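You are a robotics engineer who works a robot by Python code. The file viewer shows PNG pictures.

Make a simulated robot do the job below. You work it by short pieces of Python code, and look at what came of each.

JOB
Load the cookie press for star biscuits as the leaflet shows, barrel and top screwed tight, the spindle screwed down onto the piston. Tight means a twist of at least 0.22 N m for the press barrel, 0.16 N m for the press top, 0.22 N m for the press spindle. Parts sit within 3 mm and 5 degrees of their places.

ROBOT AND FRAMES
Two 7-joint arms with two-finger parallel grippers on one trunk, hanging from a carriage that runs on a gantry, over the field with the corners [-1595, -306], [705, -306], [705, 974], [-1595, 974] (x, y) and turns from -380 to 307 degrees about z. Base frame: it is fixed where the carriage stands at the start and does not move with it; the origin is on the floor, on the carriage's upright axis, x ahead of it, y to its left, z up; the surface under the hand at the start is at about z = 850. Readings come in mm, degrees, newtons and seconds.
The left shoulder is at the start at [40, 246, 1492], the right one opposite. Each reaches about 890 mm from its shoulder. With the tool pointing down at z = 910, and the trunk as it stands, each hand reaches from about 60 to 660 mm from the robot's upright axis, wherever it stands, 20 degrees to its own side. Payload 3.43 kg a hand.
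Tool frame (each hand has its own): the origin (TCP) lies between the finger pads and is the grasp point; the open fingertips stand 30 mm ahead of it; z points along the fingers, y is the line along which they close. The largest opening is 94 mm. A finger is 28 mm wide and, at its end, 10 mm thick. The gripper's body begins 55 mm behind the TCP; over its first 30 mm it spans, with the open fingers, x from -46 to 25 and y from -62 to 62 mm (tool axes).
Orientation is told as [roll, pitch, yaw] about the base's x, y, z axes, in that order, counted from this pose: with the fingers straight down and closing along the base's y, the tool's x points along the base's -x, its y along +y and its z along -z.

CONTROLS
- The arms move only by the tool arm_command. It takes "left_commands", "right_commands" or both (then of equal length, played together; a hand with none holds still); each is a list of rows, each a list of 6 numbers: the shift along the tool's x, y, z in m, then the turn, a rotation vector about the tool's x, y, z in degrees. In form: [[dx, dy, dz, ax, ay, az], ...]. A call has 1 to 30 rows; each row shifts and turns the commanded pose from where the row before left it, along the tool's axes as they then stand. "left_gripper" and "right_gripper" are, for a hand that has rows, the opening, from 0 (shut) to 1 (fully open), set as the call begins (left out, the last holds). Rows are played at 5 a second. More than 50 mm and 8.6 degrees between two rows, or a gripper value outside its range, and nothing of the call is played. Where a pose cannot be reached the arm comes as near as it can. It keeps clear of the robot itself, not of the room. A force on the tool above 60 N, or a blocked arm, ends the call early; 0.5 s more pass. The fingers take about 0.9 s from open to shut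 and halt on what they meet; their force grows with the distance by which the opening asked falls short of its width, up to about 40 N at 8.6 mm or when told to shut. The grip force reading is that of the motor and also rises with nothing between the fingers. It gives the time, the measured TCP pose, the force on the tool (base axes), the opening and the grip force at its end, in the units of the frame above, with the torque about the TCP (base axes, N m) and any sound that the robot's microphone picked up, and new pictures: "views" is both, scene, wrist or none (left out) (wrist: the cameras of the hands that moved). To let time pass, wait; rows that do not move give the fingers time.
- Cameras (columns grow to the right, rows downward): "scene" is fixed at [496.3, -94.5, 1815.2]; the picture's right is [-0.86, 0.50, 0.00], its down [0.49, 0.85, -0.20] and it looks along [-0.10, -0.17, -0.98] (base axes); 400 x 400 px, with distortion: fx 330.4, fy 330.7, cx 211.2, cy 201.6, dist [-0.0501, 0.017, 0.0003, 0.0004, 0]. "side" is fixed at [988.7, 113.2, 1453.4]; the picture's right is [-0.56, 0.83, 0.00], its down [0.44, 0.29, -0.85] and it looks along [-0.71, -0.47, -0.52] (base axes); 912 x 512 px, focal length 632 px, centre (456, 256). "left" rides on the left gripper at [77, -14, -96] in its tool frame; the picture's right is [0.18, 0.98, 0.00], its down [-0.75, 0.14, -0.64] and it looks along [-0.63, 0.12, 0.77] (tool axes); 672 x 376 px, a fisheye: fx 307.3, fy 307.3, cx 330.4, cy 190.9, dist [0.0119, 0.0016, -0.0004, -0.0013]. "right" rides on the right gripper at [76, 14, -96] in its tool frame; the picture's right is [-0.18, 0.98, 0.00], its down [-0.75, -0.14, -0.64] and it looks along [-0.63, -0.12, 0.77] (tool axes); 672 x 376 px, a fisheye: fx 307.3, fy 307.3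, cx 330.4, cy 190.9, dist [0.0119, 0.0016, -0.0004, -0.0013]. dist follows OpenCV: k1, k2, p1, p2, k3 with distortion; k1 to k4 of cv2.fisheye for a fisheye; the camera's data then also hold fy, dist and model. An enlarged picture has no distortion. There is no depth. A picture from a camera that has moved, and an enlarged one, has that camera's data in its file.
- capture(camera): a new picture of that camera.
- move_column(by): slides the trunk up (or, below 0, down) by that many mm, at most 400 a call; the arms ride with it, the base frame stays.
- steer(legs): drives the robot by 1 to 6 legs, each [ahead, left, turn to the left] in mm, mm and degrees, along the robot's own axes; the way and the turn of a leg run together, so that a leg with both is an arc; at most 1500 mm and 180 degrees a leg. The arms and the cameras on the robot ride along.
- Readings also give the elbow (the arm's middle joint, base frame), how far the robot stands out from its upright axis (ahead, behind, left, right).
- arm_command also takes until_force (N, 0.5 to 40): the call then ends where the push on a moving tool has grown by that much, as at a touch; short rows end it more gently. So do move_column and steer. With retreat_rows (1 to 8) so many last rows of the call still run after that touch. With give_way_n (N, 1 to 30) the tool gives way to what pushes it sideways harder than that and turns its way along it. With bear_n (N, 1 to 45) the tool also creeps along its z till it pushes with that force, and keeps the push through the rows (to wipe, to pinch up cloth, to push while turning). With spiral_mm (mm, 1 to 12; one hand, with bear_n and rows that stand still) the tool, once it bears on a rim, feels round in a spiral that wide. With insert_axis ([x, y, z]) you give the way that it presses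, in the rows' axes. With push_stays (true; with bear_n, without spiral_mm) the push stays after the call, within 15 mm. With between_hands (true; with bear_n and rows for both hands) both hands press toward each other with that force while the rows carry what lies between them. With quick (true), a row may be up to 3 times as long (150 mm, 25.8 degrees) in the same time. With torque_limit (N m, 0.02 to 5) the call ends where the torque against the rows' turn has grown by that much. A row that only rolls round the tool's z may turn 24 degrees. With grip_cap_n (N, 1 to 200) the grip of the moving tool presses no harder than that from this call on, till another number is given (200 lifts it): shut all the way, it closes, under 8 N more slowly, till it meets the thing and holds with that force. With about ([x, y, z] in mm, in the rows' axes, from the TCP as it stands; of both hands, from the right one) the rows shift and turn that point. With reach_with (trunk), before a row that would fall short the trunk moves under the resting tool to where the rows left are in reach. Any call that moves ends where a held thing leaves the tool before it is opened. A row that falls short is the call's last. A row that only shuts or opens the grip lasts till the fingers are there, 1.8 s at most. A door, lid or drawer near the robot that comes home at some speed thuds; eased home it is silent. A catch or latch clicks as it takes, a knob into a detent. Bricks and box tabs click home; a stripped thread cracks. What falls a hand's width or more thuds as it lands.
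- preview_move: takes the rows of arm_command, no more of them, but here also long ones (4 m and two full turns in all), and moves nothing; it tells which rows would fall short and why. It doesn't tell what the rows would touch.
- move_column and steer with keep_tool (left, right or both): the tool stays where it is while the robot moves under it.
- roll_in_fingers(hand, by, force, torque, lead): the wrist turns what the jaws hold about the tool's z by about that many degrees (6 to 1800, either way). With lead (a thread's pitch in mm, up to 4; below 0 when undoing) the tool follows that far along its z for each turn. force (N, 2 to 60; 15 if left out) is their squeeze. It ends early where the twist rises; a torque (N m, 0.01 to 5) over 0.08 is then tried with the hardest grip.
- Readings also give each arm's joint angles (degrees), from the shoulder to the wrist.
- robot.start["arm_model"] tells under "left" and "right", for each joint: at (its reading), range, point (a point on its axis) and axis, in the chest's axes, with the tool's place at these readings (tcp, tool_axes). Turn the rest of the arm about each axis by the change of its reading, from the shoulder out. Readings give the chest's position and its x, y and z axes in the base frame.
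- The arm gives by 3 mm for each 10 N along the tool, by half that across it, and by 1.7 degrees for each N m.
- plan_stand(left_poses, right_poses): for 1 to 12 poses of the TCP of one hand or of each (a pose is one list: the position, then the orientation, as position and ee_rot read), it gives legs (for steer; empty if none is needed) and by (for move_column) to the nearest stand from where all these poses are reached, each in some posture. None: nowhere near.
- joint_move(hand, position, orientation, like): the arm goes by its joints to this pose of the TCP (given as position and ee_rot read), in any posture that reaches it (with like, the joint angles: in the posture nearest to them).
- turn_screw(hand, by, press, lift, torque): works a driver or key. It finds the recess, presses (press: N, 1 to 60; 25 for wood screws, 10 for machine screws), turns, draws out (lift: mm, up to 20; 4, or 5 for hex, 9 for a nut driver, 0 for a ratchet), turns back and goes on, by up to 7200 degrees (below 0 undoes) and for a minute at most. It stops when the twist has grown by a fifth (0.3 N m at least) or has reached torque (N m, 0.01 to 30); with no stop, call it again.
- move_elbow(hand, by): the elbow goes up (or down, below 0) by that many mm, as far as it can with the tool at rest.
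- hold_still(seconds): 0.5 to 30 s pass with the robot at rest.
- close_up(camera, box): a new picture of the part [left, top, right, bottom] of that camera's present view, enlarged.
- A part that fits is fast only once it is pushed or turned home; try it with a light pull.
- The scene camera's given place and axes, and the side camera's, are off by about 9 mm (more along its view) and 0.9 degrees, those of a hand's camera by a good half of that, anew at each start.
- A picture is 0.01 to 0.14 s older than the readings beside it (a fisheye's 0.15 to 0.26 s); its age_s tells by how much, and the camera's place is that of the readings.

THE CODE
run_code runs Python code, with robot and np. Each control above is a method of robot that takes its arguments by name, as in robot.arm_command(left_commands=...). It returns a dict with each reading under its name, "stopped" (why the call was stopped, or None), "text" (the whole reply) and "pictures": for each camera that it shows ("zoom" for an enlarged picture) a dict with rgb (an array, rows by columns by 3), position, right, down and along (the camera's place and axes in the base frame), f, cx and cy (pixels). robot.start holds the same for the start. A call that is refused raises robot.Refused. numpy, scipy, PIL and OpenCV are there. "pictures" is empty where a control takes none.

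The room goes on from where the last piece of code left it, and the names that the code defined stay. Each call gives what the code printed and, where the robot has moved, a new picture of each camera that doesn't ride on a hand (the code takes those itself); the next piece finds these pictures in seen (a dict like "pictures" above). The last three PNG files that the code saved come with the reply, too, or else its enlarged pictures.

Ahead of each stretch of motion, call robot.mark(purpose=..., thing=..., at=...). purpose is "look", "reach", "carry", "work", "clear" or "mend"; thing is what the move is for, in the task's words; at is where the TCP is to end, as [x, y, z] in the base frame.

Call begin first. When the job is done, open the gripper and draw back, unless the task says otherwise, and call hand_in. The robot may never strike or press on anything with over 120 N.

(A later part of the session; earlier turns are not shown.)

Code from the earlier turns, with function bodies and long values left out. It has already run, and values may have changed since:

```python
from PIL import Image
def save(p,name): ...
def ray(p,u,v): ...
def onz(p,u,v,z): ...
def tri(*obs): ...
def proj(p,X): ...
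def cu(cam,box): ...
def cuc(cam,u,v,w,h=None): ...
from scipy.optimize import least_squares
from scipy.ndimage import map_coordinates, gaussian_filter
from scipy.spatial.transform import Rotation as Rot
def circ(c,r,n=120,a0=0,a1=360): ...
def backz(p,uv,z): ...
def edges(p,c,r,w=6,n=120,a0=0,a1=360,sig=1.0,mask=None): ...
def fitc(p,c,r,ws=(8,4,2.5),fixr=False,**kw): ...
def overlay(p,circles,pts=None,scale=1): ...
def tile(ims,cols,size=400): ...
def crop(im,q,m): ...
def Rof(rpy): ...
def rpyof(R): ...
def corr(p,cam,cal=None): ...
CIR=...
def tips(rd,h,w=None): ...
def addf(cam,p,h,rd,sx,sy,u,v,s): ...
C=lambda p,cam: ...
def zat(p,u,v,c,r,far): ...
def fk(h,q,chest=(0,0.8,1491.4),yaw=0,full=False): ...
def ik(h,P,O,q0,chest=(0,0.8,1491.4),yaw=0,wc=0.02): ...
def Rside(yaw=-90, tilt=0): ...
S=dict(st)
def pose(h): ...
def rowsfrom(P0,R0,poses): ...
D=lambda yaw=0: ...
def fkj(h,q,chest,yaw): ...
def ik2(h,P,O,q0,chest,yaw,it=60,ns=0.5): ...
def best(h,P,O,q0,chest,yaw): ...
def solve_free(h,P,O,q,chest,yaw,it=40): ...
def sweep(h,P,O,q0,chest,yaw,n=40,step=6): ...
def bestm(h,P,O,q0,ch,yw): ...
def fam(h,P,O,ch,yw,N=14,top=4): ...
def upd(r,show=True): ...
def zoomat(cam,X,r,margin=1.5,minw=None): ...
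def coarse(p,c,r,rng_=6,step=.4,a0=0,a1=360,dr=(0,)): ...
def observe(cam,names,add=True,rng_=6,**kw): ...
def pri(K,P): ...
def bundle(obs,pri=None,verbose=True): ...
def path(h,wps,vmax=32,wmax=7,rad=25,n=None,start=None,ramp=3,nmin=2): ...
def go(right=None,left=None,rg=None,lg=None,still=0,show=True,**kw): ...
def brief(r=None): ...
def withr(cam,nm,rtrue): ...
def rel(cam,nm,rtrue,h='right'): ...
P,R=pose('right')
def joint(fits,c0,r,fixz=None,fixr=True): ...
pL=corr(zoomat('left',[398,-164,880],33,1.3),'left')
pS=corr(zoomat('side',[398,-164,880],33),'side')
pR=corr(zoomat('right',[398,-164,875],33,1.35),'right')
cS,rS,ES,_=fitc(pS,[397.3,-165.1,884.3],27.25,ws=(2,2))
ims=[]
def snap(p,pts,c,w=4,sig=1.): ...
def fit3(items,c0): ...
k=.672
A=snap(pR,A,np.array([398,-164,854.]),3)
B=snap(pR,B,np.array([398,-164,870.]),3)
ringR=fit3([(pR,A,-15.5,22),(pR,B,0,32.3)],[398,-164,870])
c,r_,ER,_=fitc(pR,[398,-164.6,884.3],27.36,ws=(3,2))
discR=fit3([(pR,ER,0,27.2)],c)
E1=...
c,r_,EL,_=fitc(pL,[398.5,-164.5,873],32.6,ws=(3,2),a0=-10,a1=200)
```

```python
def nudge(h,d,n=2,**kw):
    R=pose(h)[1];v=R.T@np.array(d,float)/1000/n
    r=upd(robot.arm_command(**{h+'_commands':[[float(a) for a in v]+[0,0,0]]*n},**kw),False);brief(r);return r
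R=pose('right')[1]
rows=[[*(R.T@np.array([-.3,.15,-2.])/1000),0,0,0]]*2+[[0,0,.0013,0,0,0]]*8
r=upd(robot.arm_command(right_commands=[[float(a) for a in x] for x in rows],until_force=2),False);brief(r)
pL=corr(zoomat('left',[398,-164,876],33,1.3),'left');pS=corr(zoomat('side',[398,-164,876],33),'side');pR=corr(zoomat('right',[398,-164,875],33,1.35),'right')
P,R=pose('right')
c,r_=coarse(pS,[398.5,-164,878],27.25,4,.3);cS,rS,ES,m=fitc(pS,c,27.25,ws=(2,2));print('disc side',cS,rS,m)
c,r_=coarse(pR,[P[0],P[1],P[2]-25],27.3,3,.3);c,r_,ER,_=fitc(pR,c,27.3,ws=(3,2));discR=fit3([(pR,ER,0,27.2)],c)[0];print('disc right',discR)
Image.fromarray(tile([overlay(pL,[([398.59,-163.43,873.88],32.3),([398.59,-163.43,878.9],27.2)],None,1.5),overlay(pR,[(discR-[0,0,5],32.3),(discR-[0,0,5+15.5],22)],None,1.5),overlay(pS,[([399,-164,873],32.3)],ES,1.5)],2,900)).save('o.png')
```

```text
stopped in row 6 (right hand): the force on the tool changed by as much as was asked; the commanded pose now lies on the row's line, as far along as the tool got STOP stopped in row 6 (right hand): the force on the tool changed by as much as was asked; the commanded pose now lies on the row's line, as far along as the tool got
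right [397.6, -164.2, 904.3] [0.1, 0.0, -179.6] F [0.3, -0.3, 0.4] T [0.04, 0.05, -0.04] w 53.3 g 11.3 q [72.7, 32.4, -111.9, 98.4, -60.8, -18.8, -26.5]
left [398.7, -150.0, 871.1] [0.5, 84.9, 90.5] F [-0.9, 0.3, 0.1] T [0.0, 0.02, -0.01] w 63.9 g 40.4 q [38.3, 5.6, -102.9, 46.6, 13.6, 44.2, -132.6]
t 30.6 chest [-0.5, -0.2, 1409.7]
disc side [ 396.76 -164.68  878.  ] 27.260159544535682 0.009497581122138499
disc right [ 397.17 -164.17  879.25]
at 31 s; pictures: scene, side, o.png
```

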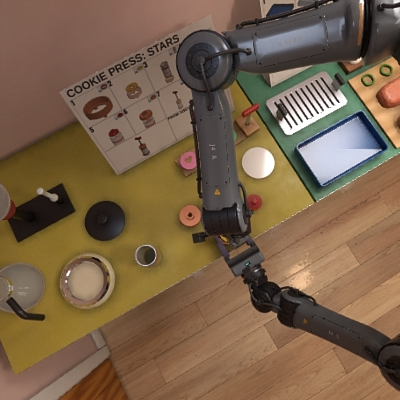

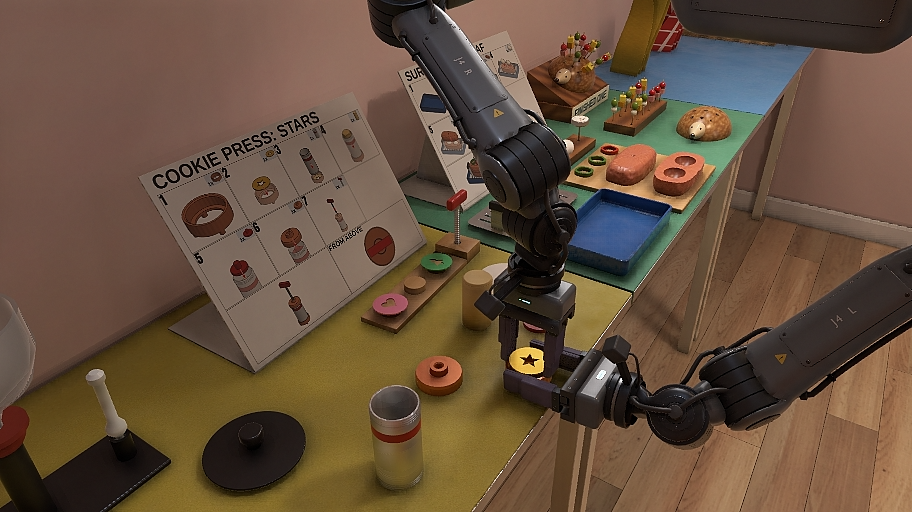

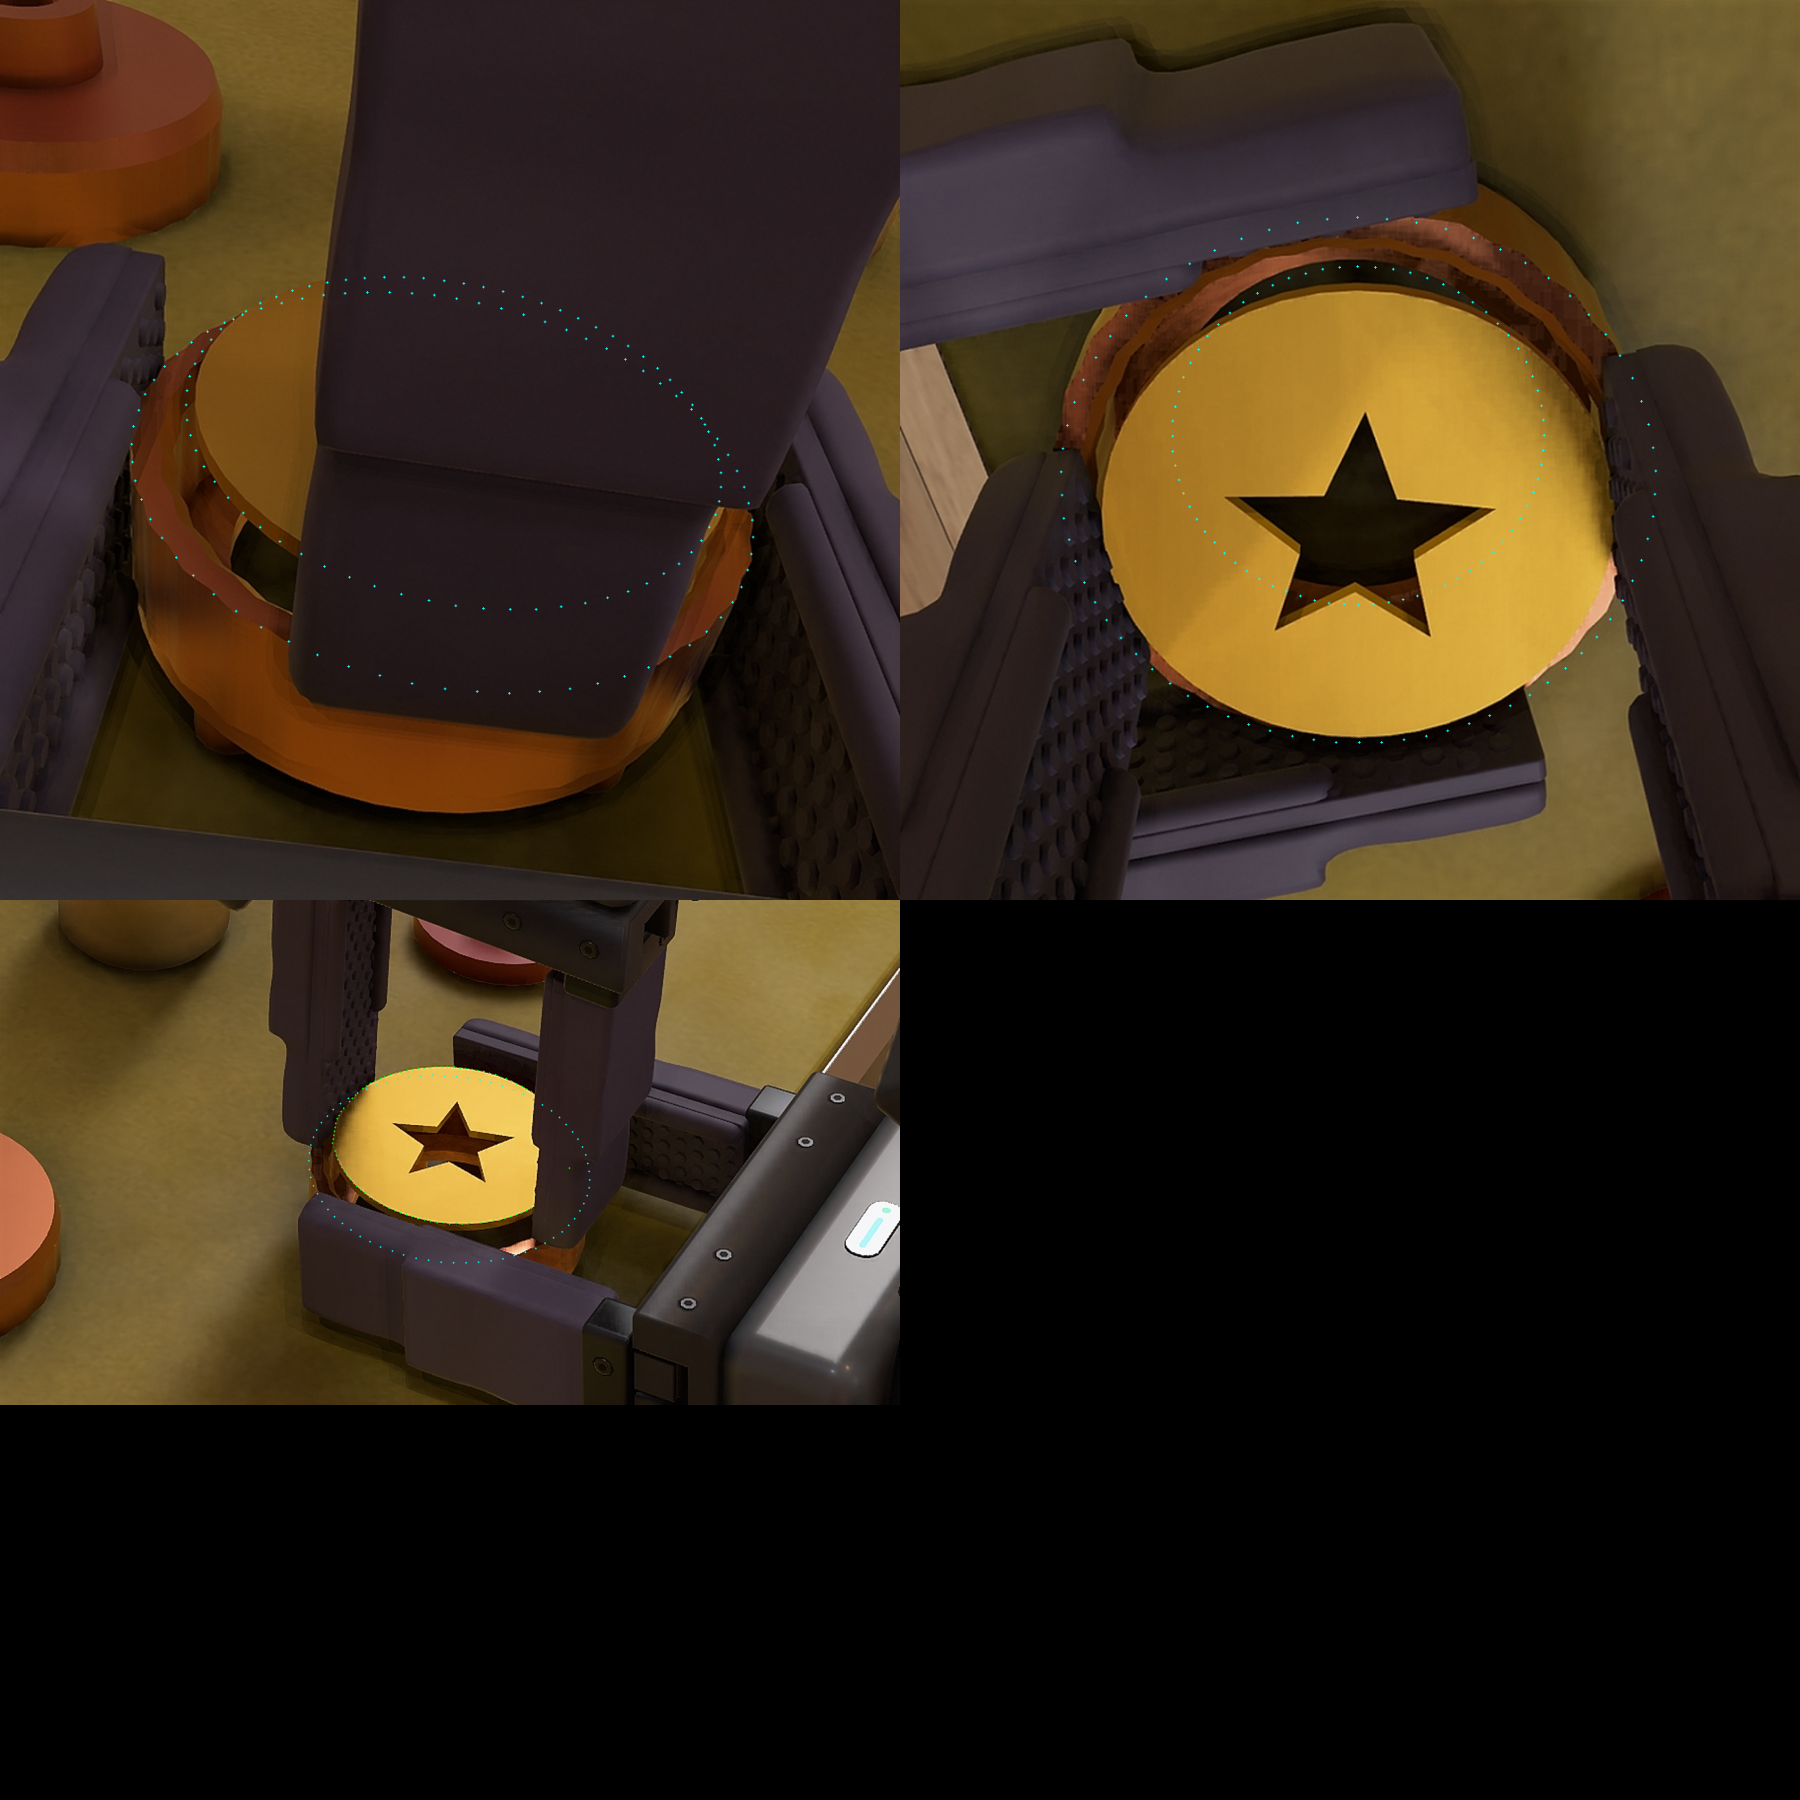

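```python
nudge('right',[0.9,0.3,0.2],n=1)
robot.mark(purpose='clear',thing='star disc',at=[398.5,-164,904])
r=go(rg=0.68,still=2)
pL=corr(zoomat('left',[398,-164,870],33,1.3),'left');pS=corr(zoomat('side',[398,-164,876],33),'side');pR=corr(zoomat('right',[398,-164,868],33,1.35),'right')
Image.fromarray(tile([np.array(p['rgb']) for p in(pL,pR,pS)],3,640)).save('o.png')
```

```text
right [398.1, -164.2, 904.6] [0.1, 0.0, -179.6] F [-0.4, -0.5, 0.7] T [-0.01, 0.05, 0.01] w 53.3 g 11.4 q [72.7, 32.3, -111.9, 98.1, -60.9, -18.7, -26.6]
left [398.8, -149.9, 871.1] [0.5, 84.9, 90.5] F [-0.5, 0.6, -0.4] T [-0.01, -0.02, -0.03] w 63.9 g 39.6 q [38.3, 5.6, -102.8, 46.5, 13.6, 44.3, -132.6]
t 31.1 chest [-0.5, -0.2, 1409.7]
 
right [396.8, -163.0, 904.0] [0.1, 0.0, -179.6] F [0.2, -0.3, -0.6] T [-0.05, 0.04, 0.03] w 63.4 g 0.2 q [72.7, 32.2, -111.9, 98.2, -60.9, -18.8, -26.4]
left [398.6, -150.0, 871.1] [0.5, 84.9, 90.5] F [0.9, 0.5, 0.5] T [0.01, -0.03, 0.0] w 63.9 g 39.8 q [38.3, 5.6, -102.9, 46.6, 13.6, 44.2, -132.6]
t 31.8 chest [-0.5, -0.2, 1409.7]
at 32 s; pictures: scene, side, o.png
```

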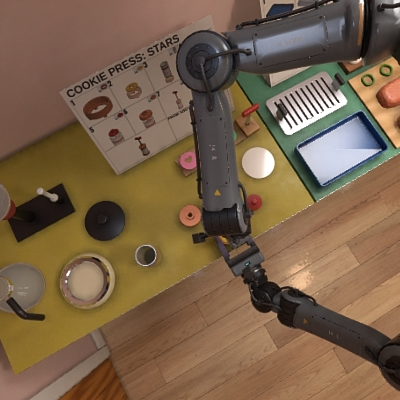

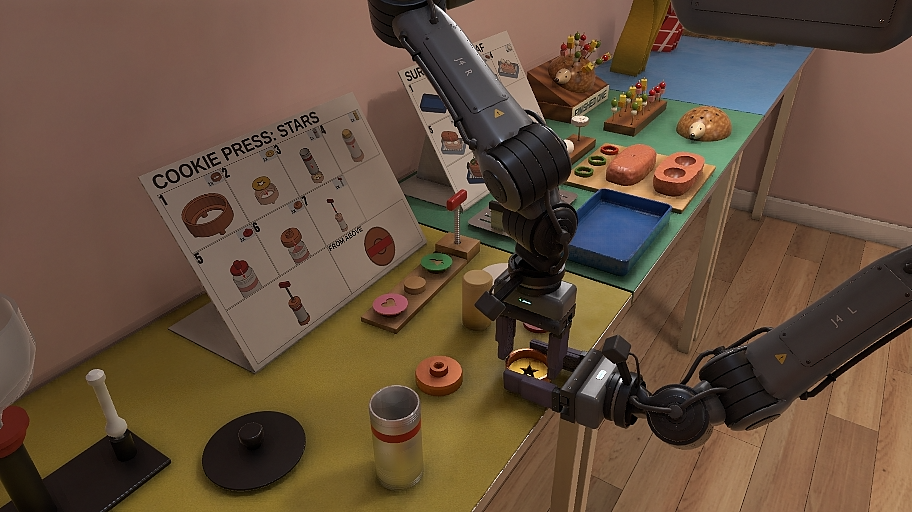

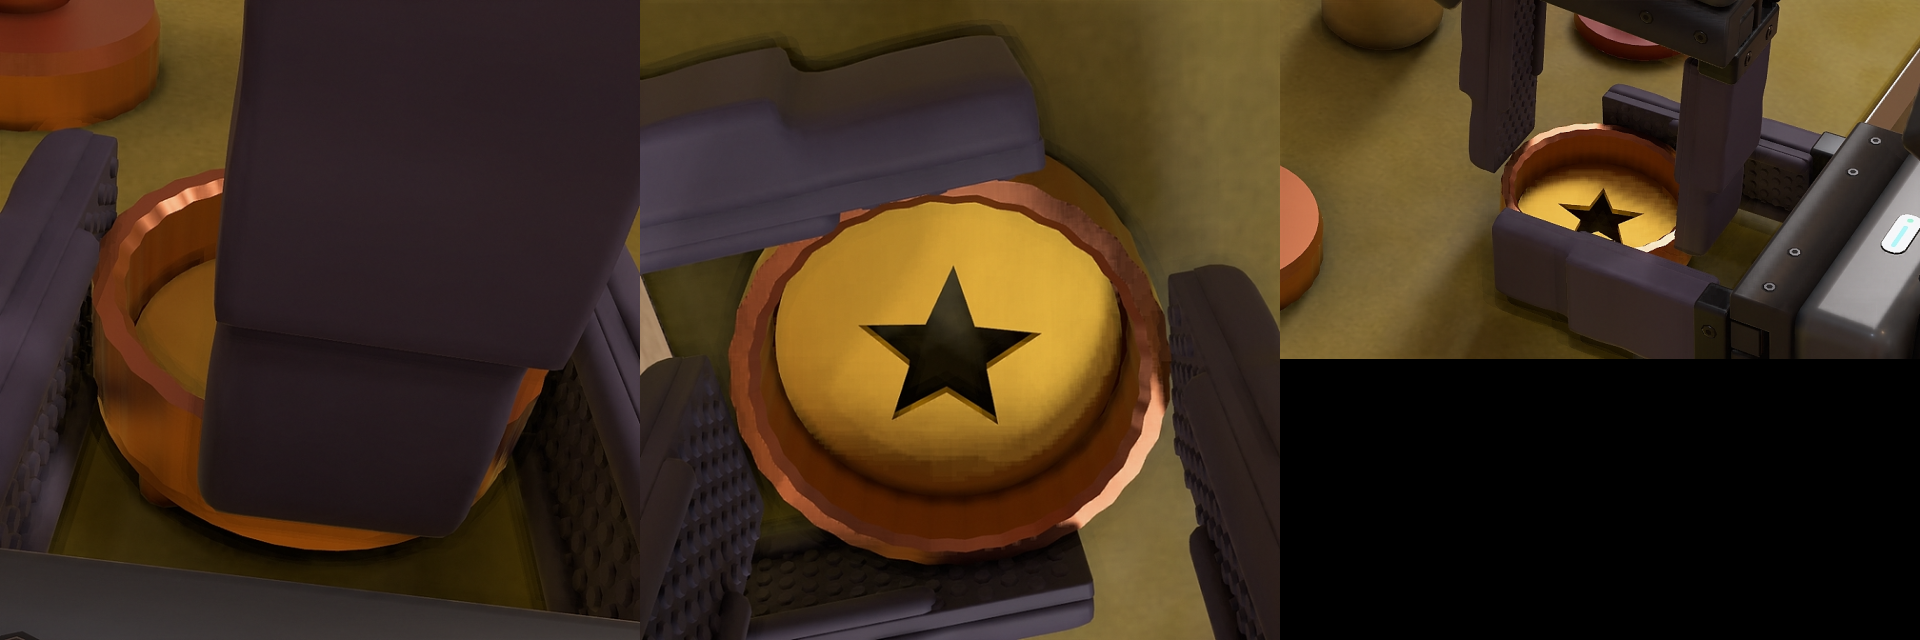

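```python
EST={'right':(np.array([398.3,-163.7,903.9]),Rof([0.1,0,-179.7])),'left':(np.array([398.7,-150,871.1]),Rof([0.5,84.9,90.5]))}
def meas(h): return np.array(S[h+'_position'],float),Rof(S[h+'_ee_rot'])
def pose(h): return EST[h]
def fuse(h,P,R,g=.35):
    Pm,Rm=meas(h)
    if np.linalg.norm(Pm-P)>4: g=1
    dr=Rot.from_matrix(Rm@R.T).as_rotvec()
    EST[h]=(P+g*(Pm-P),Rot.from_rotvec(dr*(1 if np.linalg.norm(dr)>.02 else .5)).as_matrix()@R)
def after(h,rows):
    P,R=EST[h]
    for x in rows: P=P+R@np.array(x[:3])*1000;R=R@Rot.from_rotvec(np.radians(x[3:])).as_matrix()
    return P,R
def cmd(show=True,**a):
    r=upd(robot.arm_command(**a),False)
    for h in('right','left'):
        if h+'_commands' in a:
            if r.get('stopped') or 'bear_n' in a or 'give_way_n' in a: EST[h]=meas(h)
            else: fuse(h,*after(h,a[h+'_commands']))
    if show: brief(r)
    return r
def go(right=None,left=None,rg=None,lg=None,still=0,show=True,**kw):
    a={};N=max(len(right or []),len(left or []))+still
    for h,p,g in(('right',right,rg),('left',left,lg)):
        if p is None and g is None: continue
        rows=rowsfrom(*pose(h),p or []);rows+=[[0.]*6]*(N-len(rows));a[h+'_commands']=rows
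        if g is not None:a[h+'_gripper']=float(g)
    return cmd(show,**a,**kw)
def nudge(h,d,n=2,**kw):
    v=pose(h)[1].T@np.array(d,float)/1000/n
    return cmd(**{h+'_commands':[[float(a) for a in v]+[0.,0.,0.]]*n},**kw)
bc=CIR['barrel'][:3]
robot.mark(purpose='reach',thing='press barrel',at=[float(bc[0]),float(bc[1]),948])
r=go(right=path('right',[([398.3,-163.7,950],D(180)),([530,bc[1],948],D(180)),([bc[0],bc[1],948],D(180))],vmax=32,rad=25),rg=0.85)
print(EST['right'][0])
ims=observe('right',['barrel'],add=False,rng_=3);print(rel('right','barrel',25.09))
ims+=observe('side',['barrel'],add=False,rng_=3)
CIR['discW']=np.array([398.6,-163.5,860,27.2]);ims+=observe('left',['discW'],add=False,rng_=3)
ims.append(np.array(robot.capture(camera='right')['pictures']['right']['rgb']))
Image.fromarray(tile(ims,2,672)).save('o.png')
```

```text
right [620.7, -212.6, 948.1] [0.1, 0.0, 180.0] F [-0.1, 0.3, 0.0] T [0.01, 0.03, 0.01] w 79.4 g 0.1 q [78.0, 12.1, -112.7, 39.1, -64.6, 11.2, -58.0]
left [398.7, -150.0, 871.1] [0.5, 84.9, 90.5] F [0.2, 0.0, -0.2] T [0.03, -0.01, -0.02] w 63.9 g 39.9 q [38.3, 5.6, -102.9, 46.6, 13.6, 44.2, -132.6]
t 34.7 chest [-0.5, -0.2, 1409.7]
[ 621.03 -213.19  948.03]
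barrel right [ 621.61 -212.88  958.94] 25.26 d [0.41 0.63 0.  ] 117 0.03 True
[ 0.9   0.2  11.43]
barrel side [ 621.23 -213.4   958.94] 25.18 d [0.03 0.11 0.  ] 78 0.04 True
discW left [ 398.21 -164.09  860.  ] 27.46 d [-0.39 -0.59  0.  ] 64 0.01 True
at 35 s; pictures: scene, side, o.png
```

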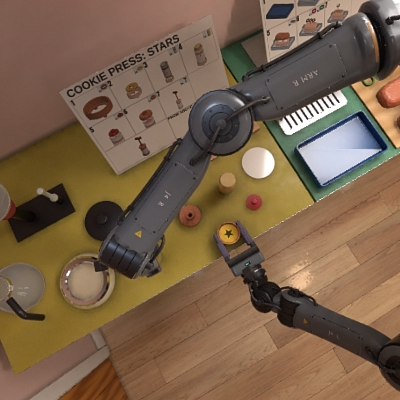

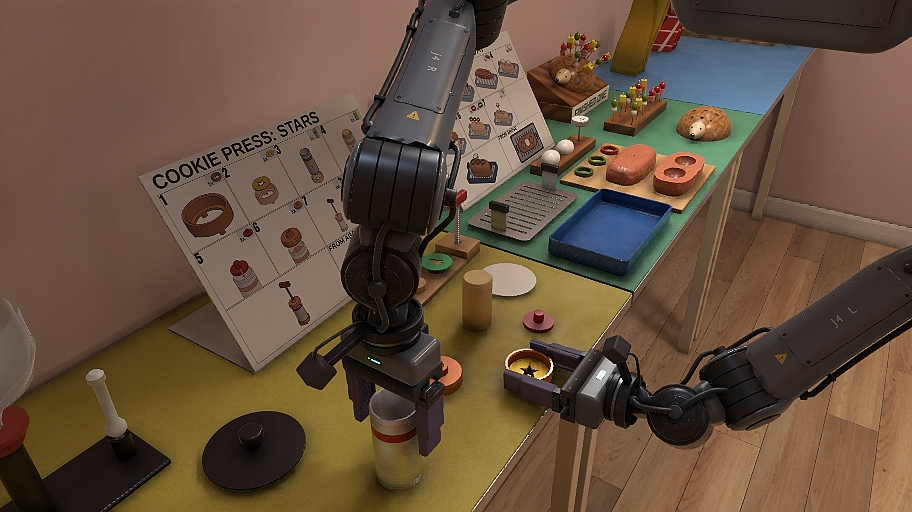

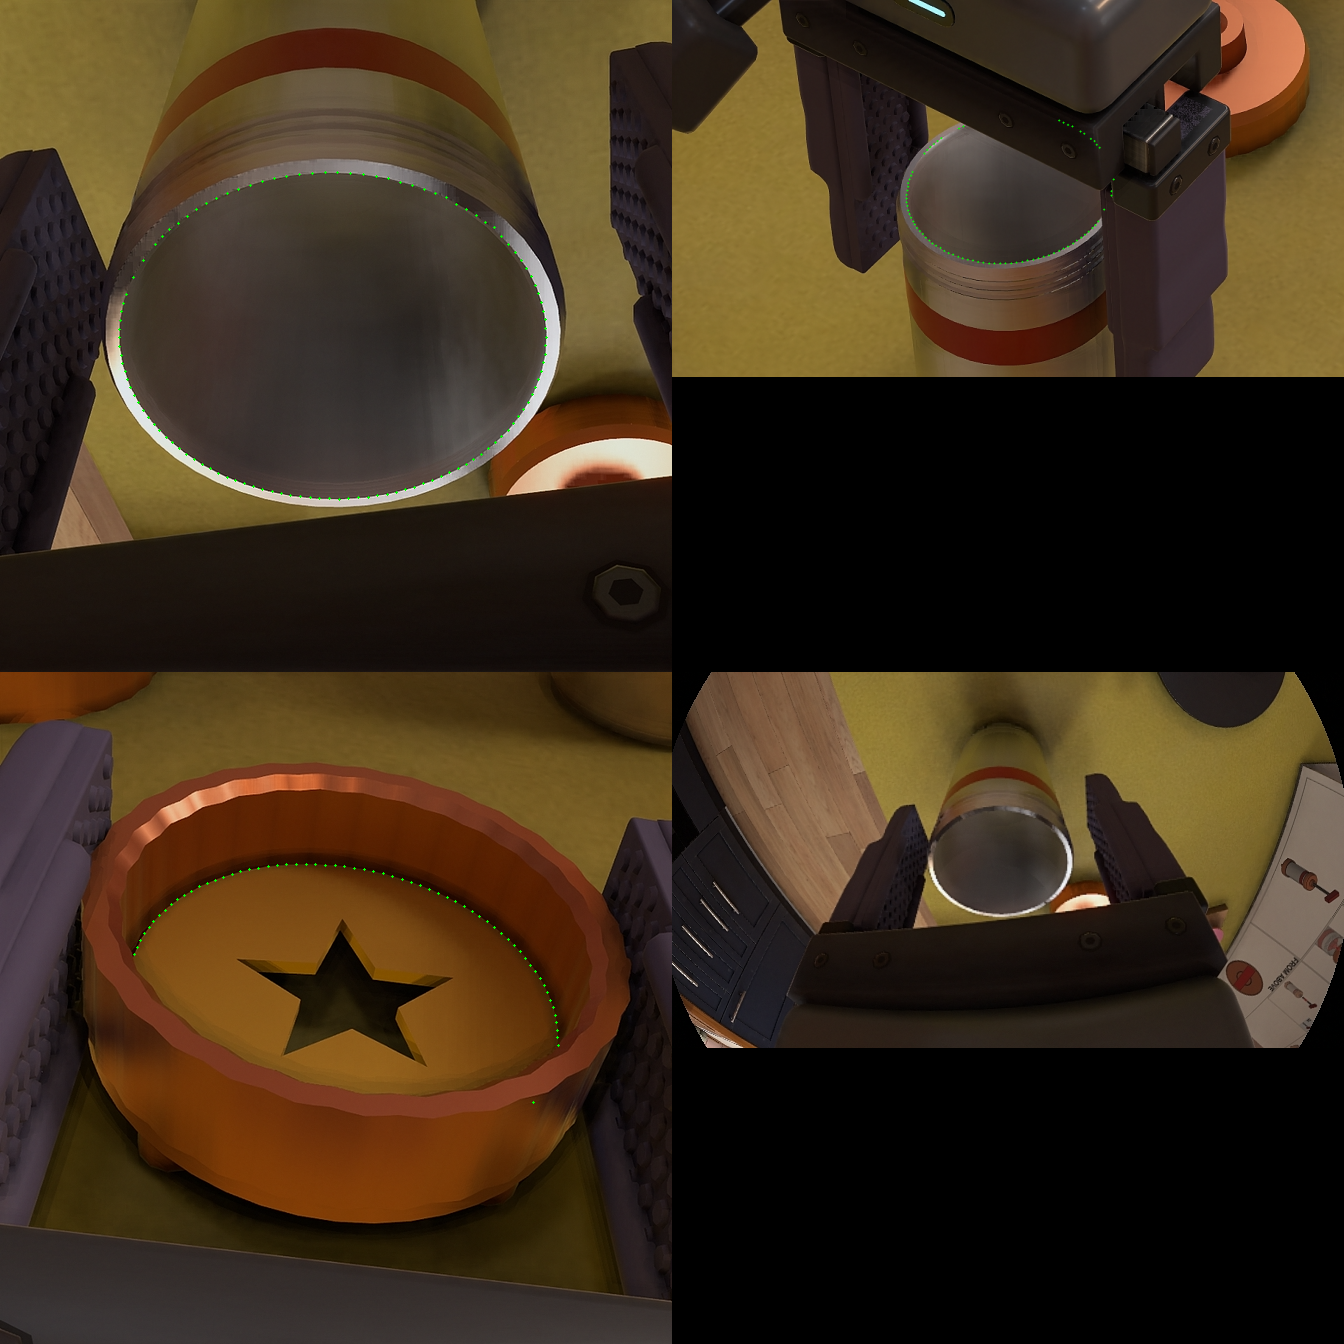

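```python
P,R=pose('right')
r=go(right=[(P+[0.5,0.2,0],D(180))],rg=0,still=4,grip_cap_n=30)
ims=observe('right',['barrel'],add=False,rng_=3);rb=rel('right','barrel',25.15);print(rb)
robot.mark(purpose='carry',thing='press barrel',at=[398.6,-163.8,968])
P,R=pose('right')
if 52<S['right_width']<58:
    r=go(right=path('right',[([P[0],P[1],1002],D(180)),([398.4,-163.8,1002],D(180)),([398.4,-163.8,979],D(180))],vmax=30,rad=22))
P,R=pose('right');print(P)
pL=corr(zoomat('left',[398,-164,880],33,1.4),'left');pS=corr(zoomat('side',[398,-164,900],50),'side');pR=corr(zoomat('right',[398,-164,885],33,1.5),'right')
bb=np.array([398.6,-163.45,881])
Image.fromarray(tile([overlay(pL,[([398.59,-163.43,873.88],32.3),(bb,27.5)],None,1.5),overlay(pR,[([P[0],P[1],873],32.3),([P[0],P[1],P[2]-98],27.5)],None,1.5),overlay(pS,[([399,-164,873],32.3),([399,-164,880],27.5),([399,-164,990],25.1)],None,1.5)],2,900)).save('o.png')
```

```text
right [621.9, -213.5, 947.5] [0.1, 0.0, -180.1] F [0.4, -0.1, -0.7] T [-0.02, -0.03, -0.03] w 54.3 g 27.3 q [77.9, 11.9, -112.8, 38.7, -64.6, 11.4, -58.2]
left [398.7, -150.0, 871.1] [0.5, 84.9, 90.5] F [-0.2, -0.8, 0.3] T [-0.02, -0.04, 0.0] w 63.9 g 40.1 q [38.3, 5.6, -102.9, 46.6, 13.6, 44.2, -132.6]
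t 35.9 chest [-0.5, -0.2, 1409.8]
barrel right [ 619.57 -213.36  958.94] 25.76 d [-1.64  0.15  0.  ] 93 0.02 True
[ 0.34 -0.48 11.65]
 
right [398.0, -162.6, 979.6] [0.1, -0.1, -180.1] F [-0.5, 0.2, -1.4] T [-0.02, 0.0, -0.01] w 54.2 g 27.7 q [79.5, 35.8, -107.2, 108.0, -70.2, -15.2, -19.2]
left [398.6, -150.0, 871.1] [0.5, 84.9, 90.5] F [-0.5, -0.2, 0.3] T [0.05, -0.02, 0.0] w 63.9 g 40.3 q [38.4, 5.7, -102.9, 46.8, 13.6, 44.1, -132.6]
t 39.0 chest [-0.6, -0.6, 1407.6]
[ 398.26 -163.38  979.21]
at 39 s; pictures: scene, side, o.png
```

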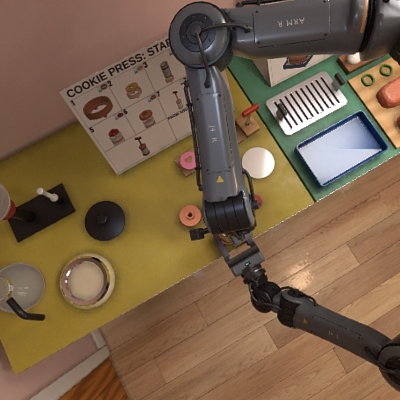

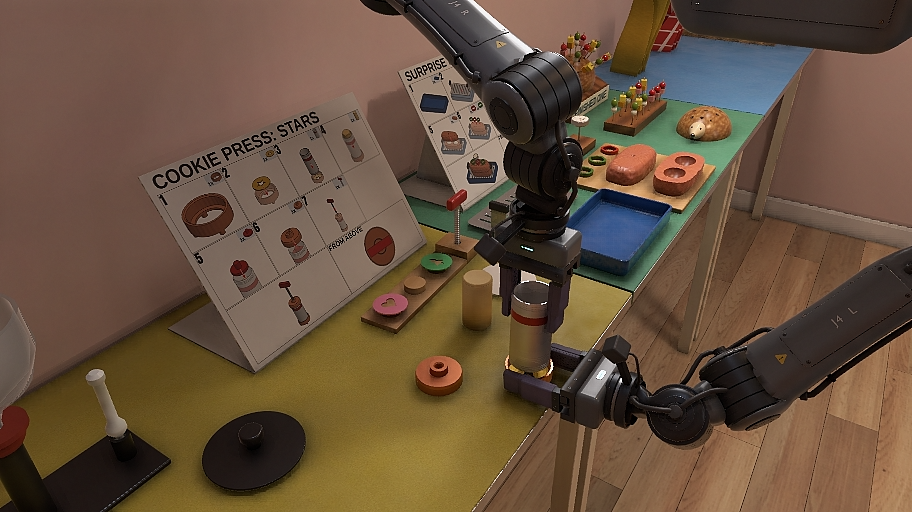

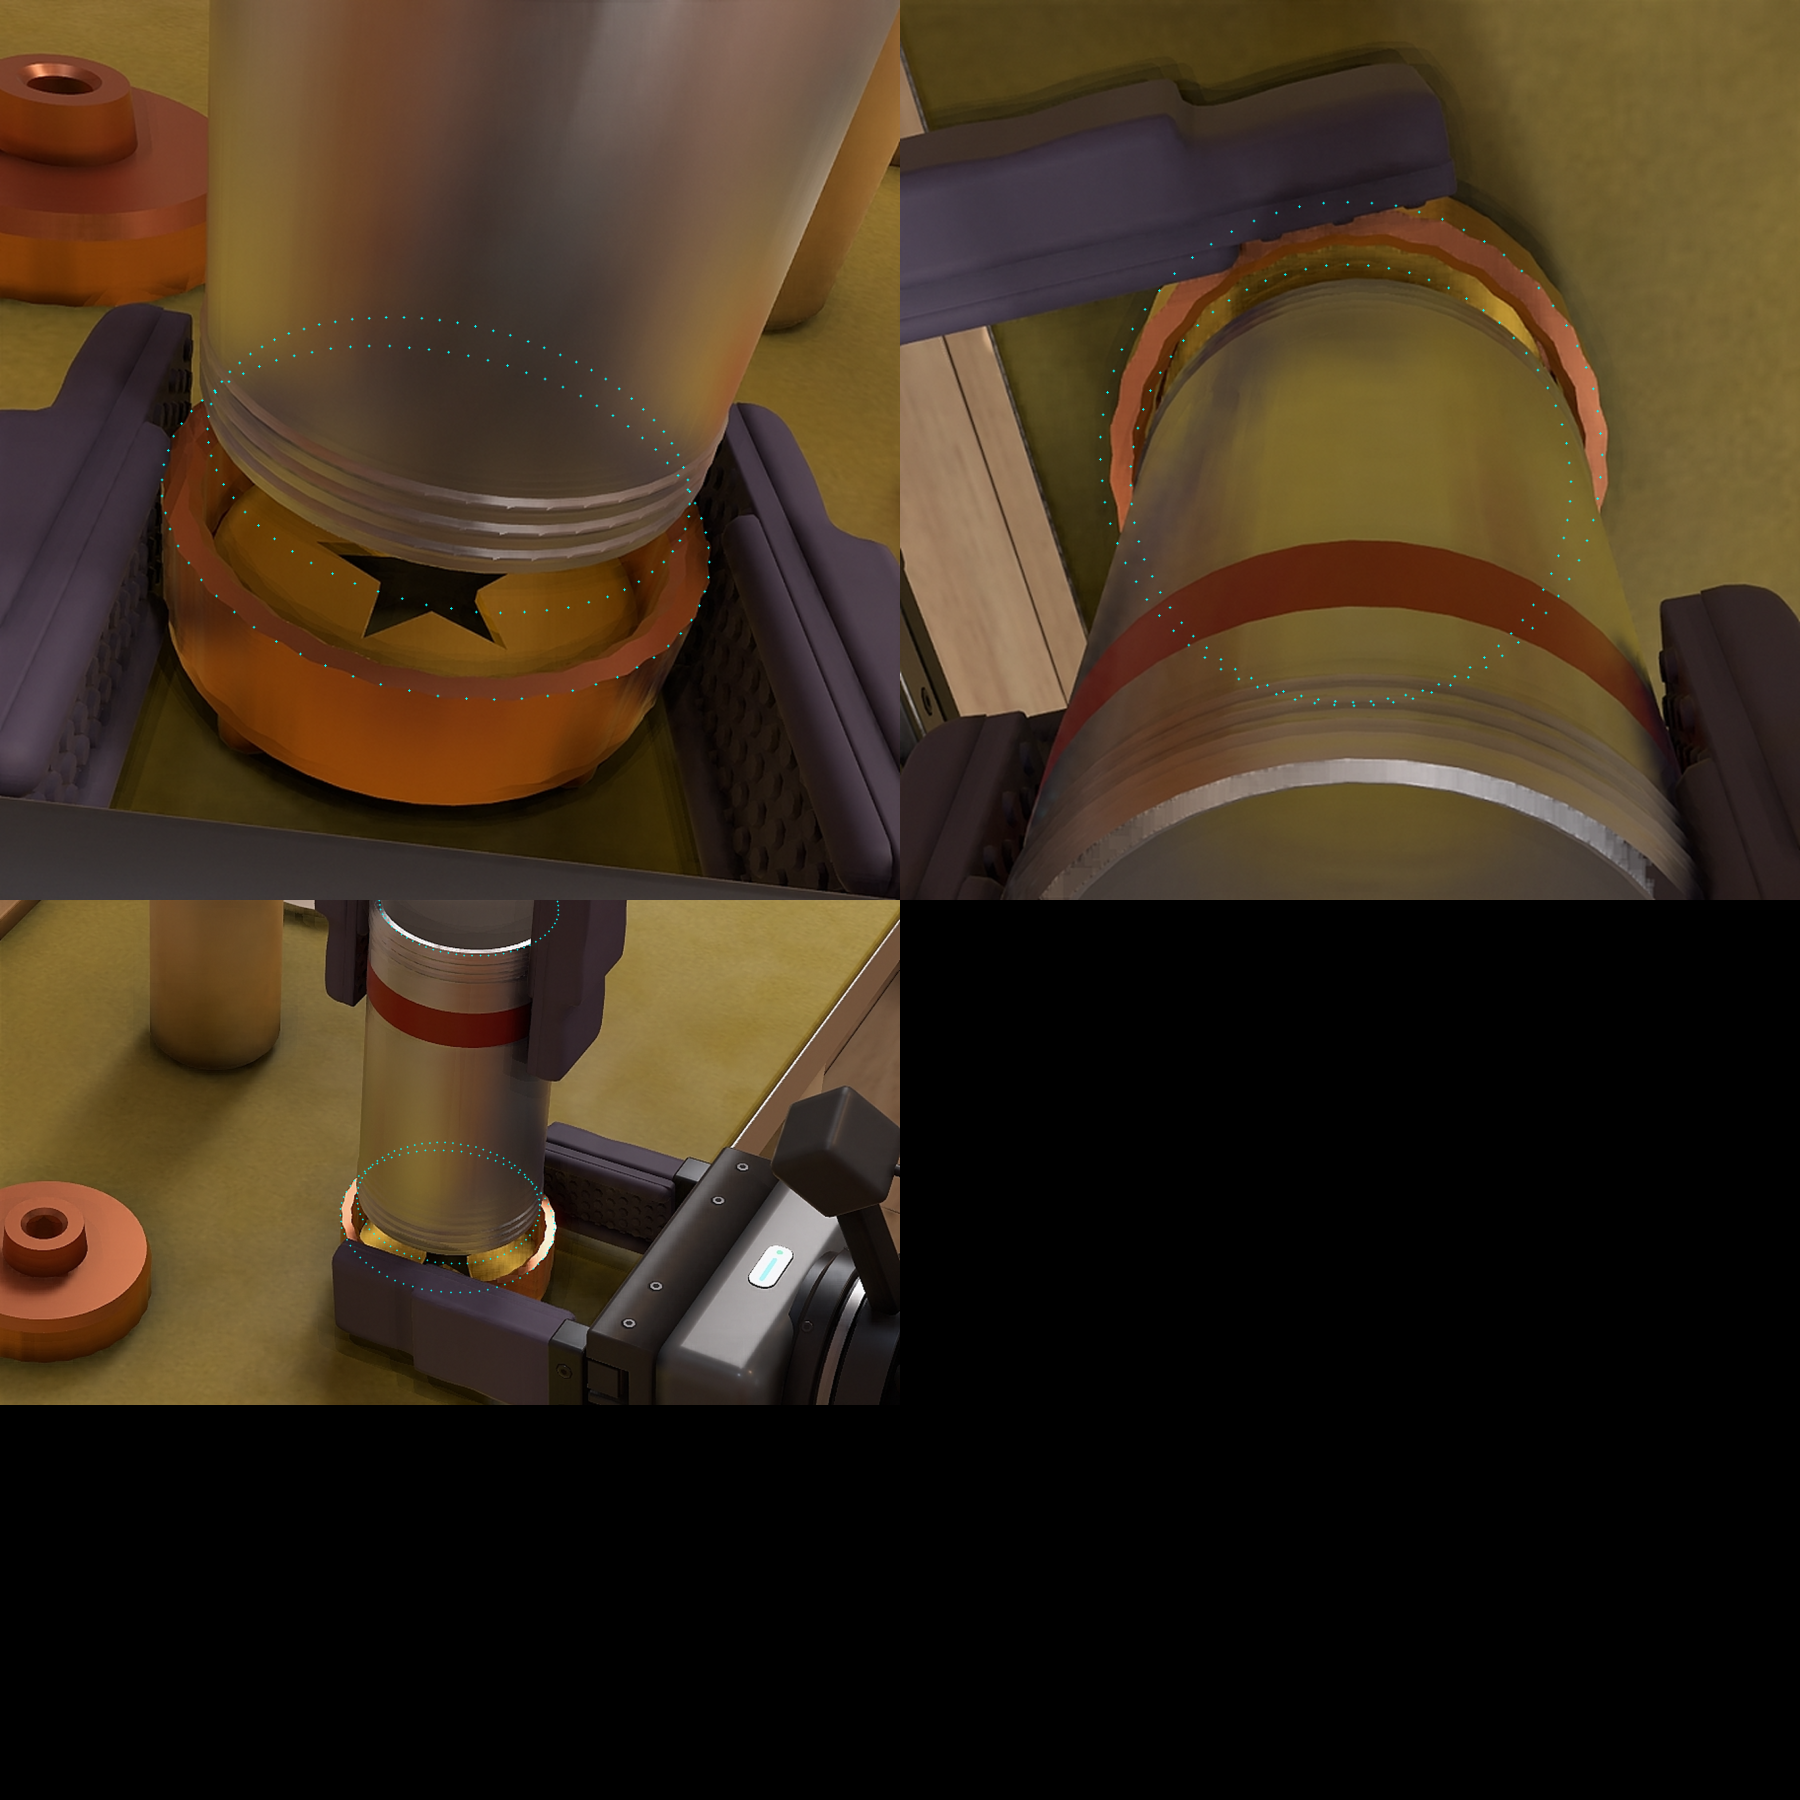

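```python
def rest(t=.5,show=False):
    r=upd(robot.hold_still(seconds=t),False)
    for h in('right','left'): fuse(h,*EST[h],g=.3)
    if show: brief(r)
    return r
rest(.5,True)
P,R=pose('right');print(P)
pL=corr(zoomat('left',[398,-164,880],33,1.4),'left');pS=corr(zoomat('side',[398,-164,930],70),'side');pR=corr(zoomat('right',[398,-164,885],33,1.5),'right')
Image.fromarray(tile([overlay(pL,[([398.59,-163.43,873.88],32.3),(bb,27.)],None,1.5),overlay(pR,[([P[0],P[1],873],32.3),([P[0],P[1],P[2]-98],27.)],None,1.5),overlay(pS,[([399,-164,873],32.3),([399,-164,880],27.),([399,-164,990],25.1)],None,1.5)],2,900)).save('o.png')
```

```text
right [398.3, -162.6, 979.9] [0.1, 0.0, -180.1] F [-0.6, 0.5, -1.8] T [0.01, 0.01, -0.01] w 54.2 g 27.3 q [79.5, 35.8, -107.2, 108.0, -70.2, -15.1, -19.2]
left [398.6, -150.0, 871.1] [0.5, 84.9, 90.5] F [-0.2, 0.5, -0.4] T [0.0, -0.01, 0.0] w 63.9 g 40.0 q [38.4, 5.7, -102.9, 46.9, 13.6, 44.1, -132.6]
t 39.5 chest [-0.5, -0.6, 1407.6]
[ 398.27 -163.15  979.42]
at 40 s; pictures: scene, side, o.png
```

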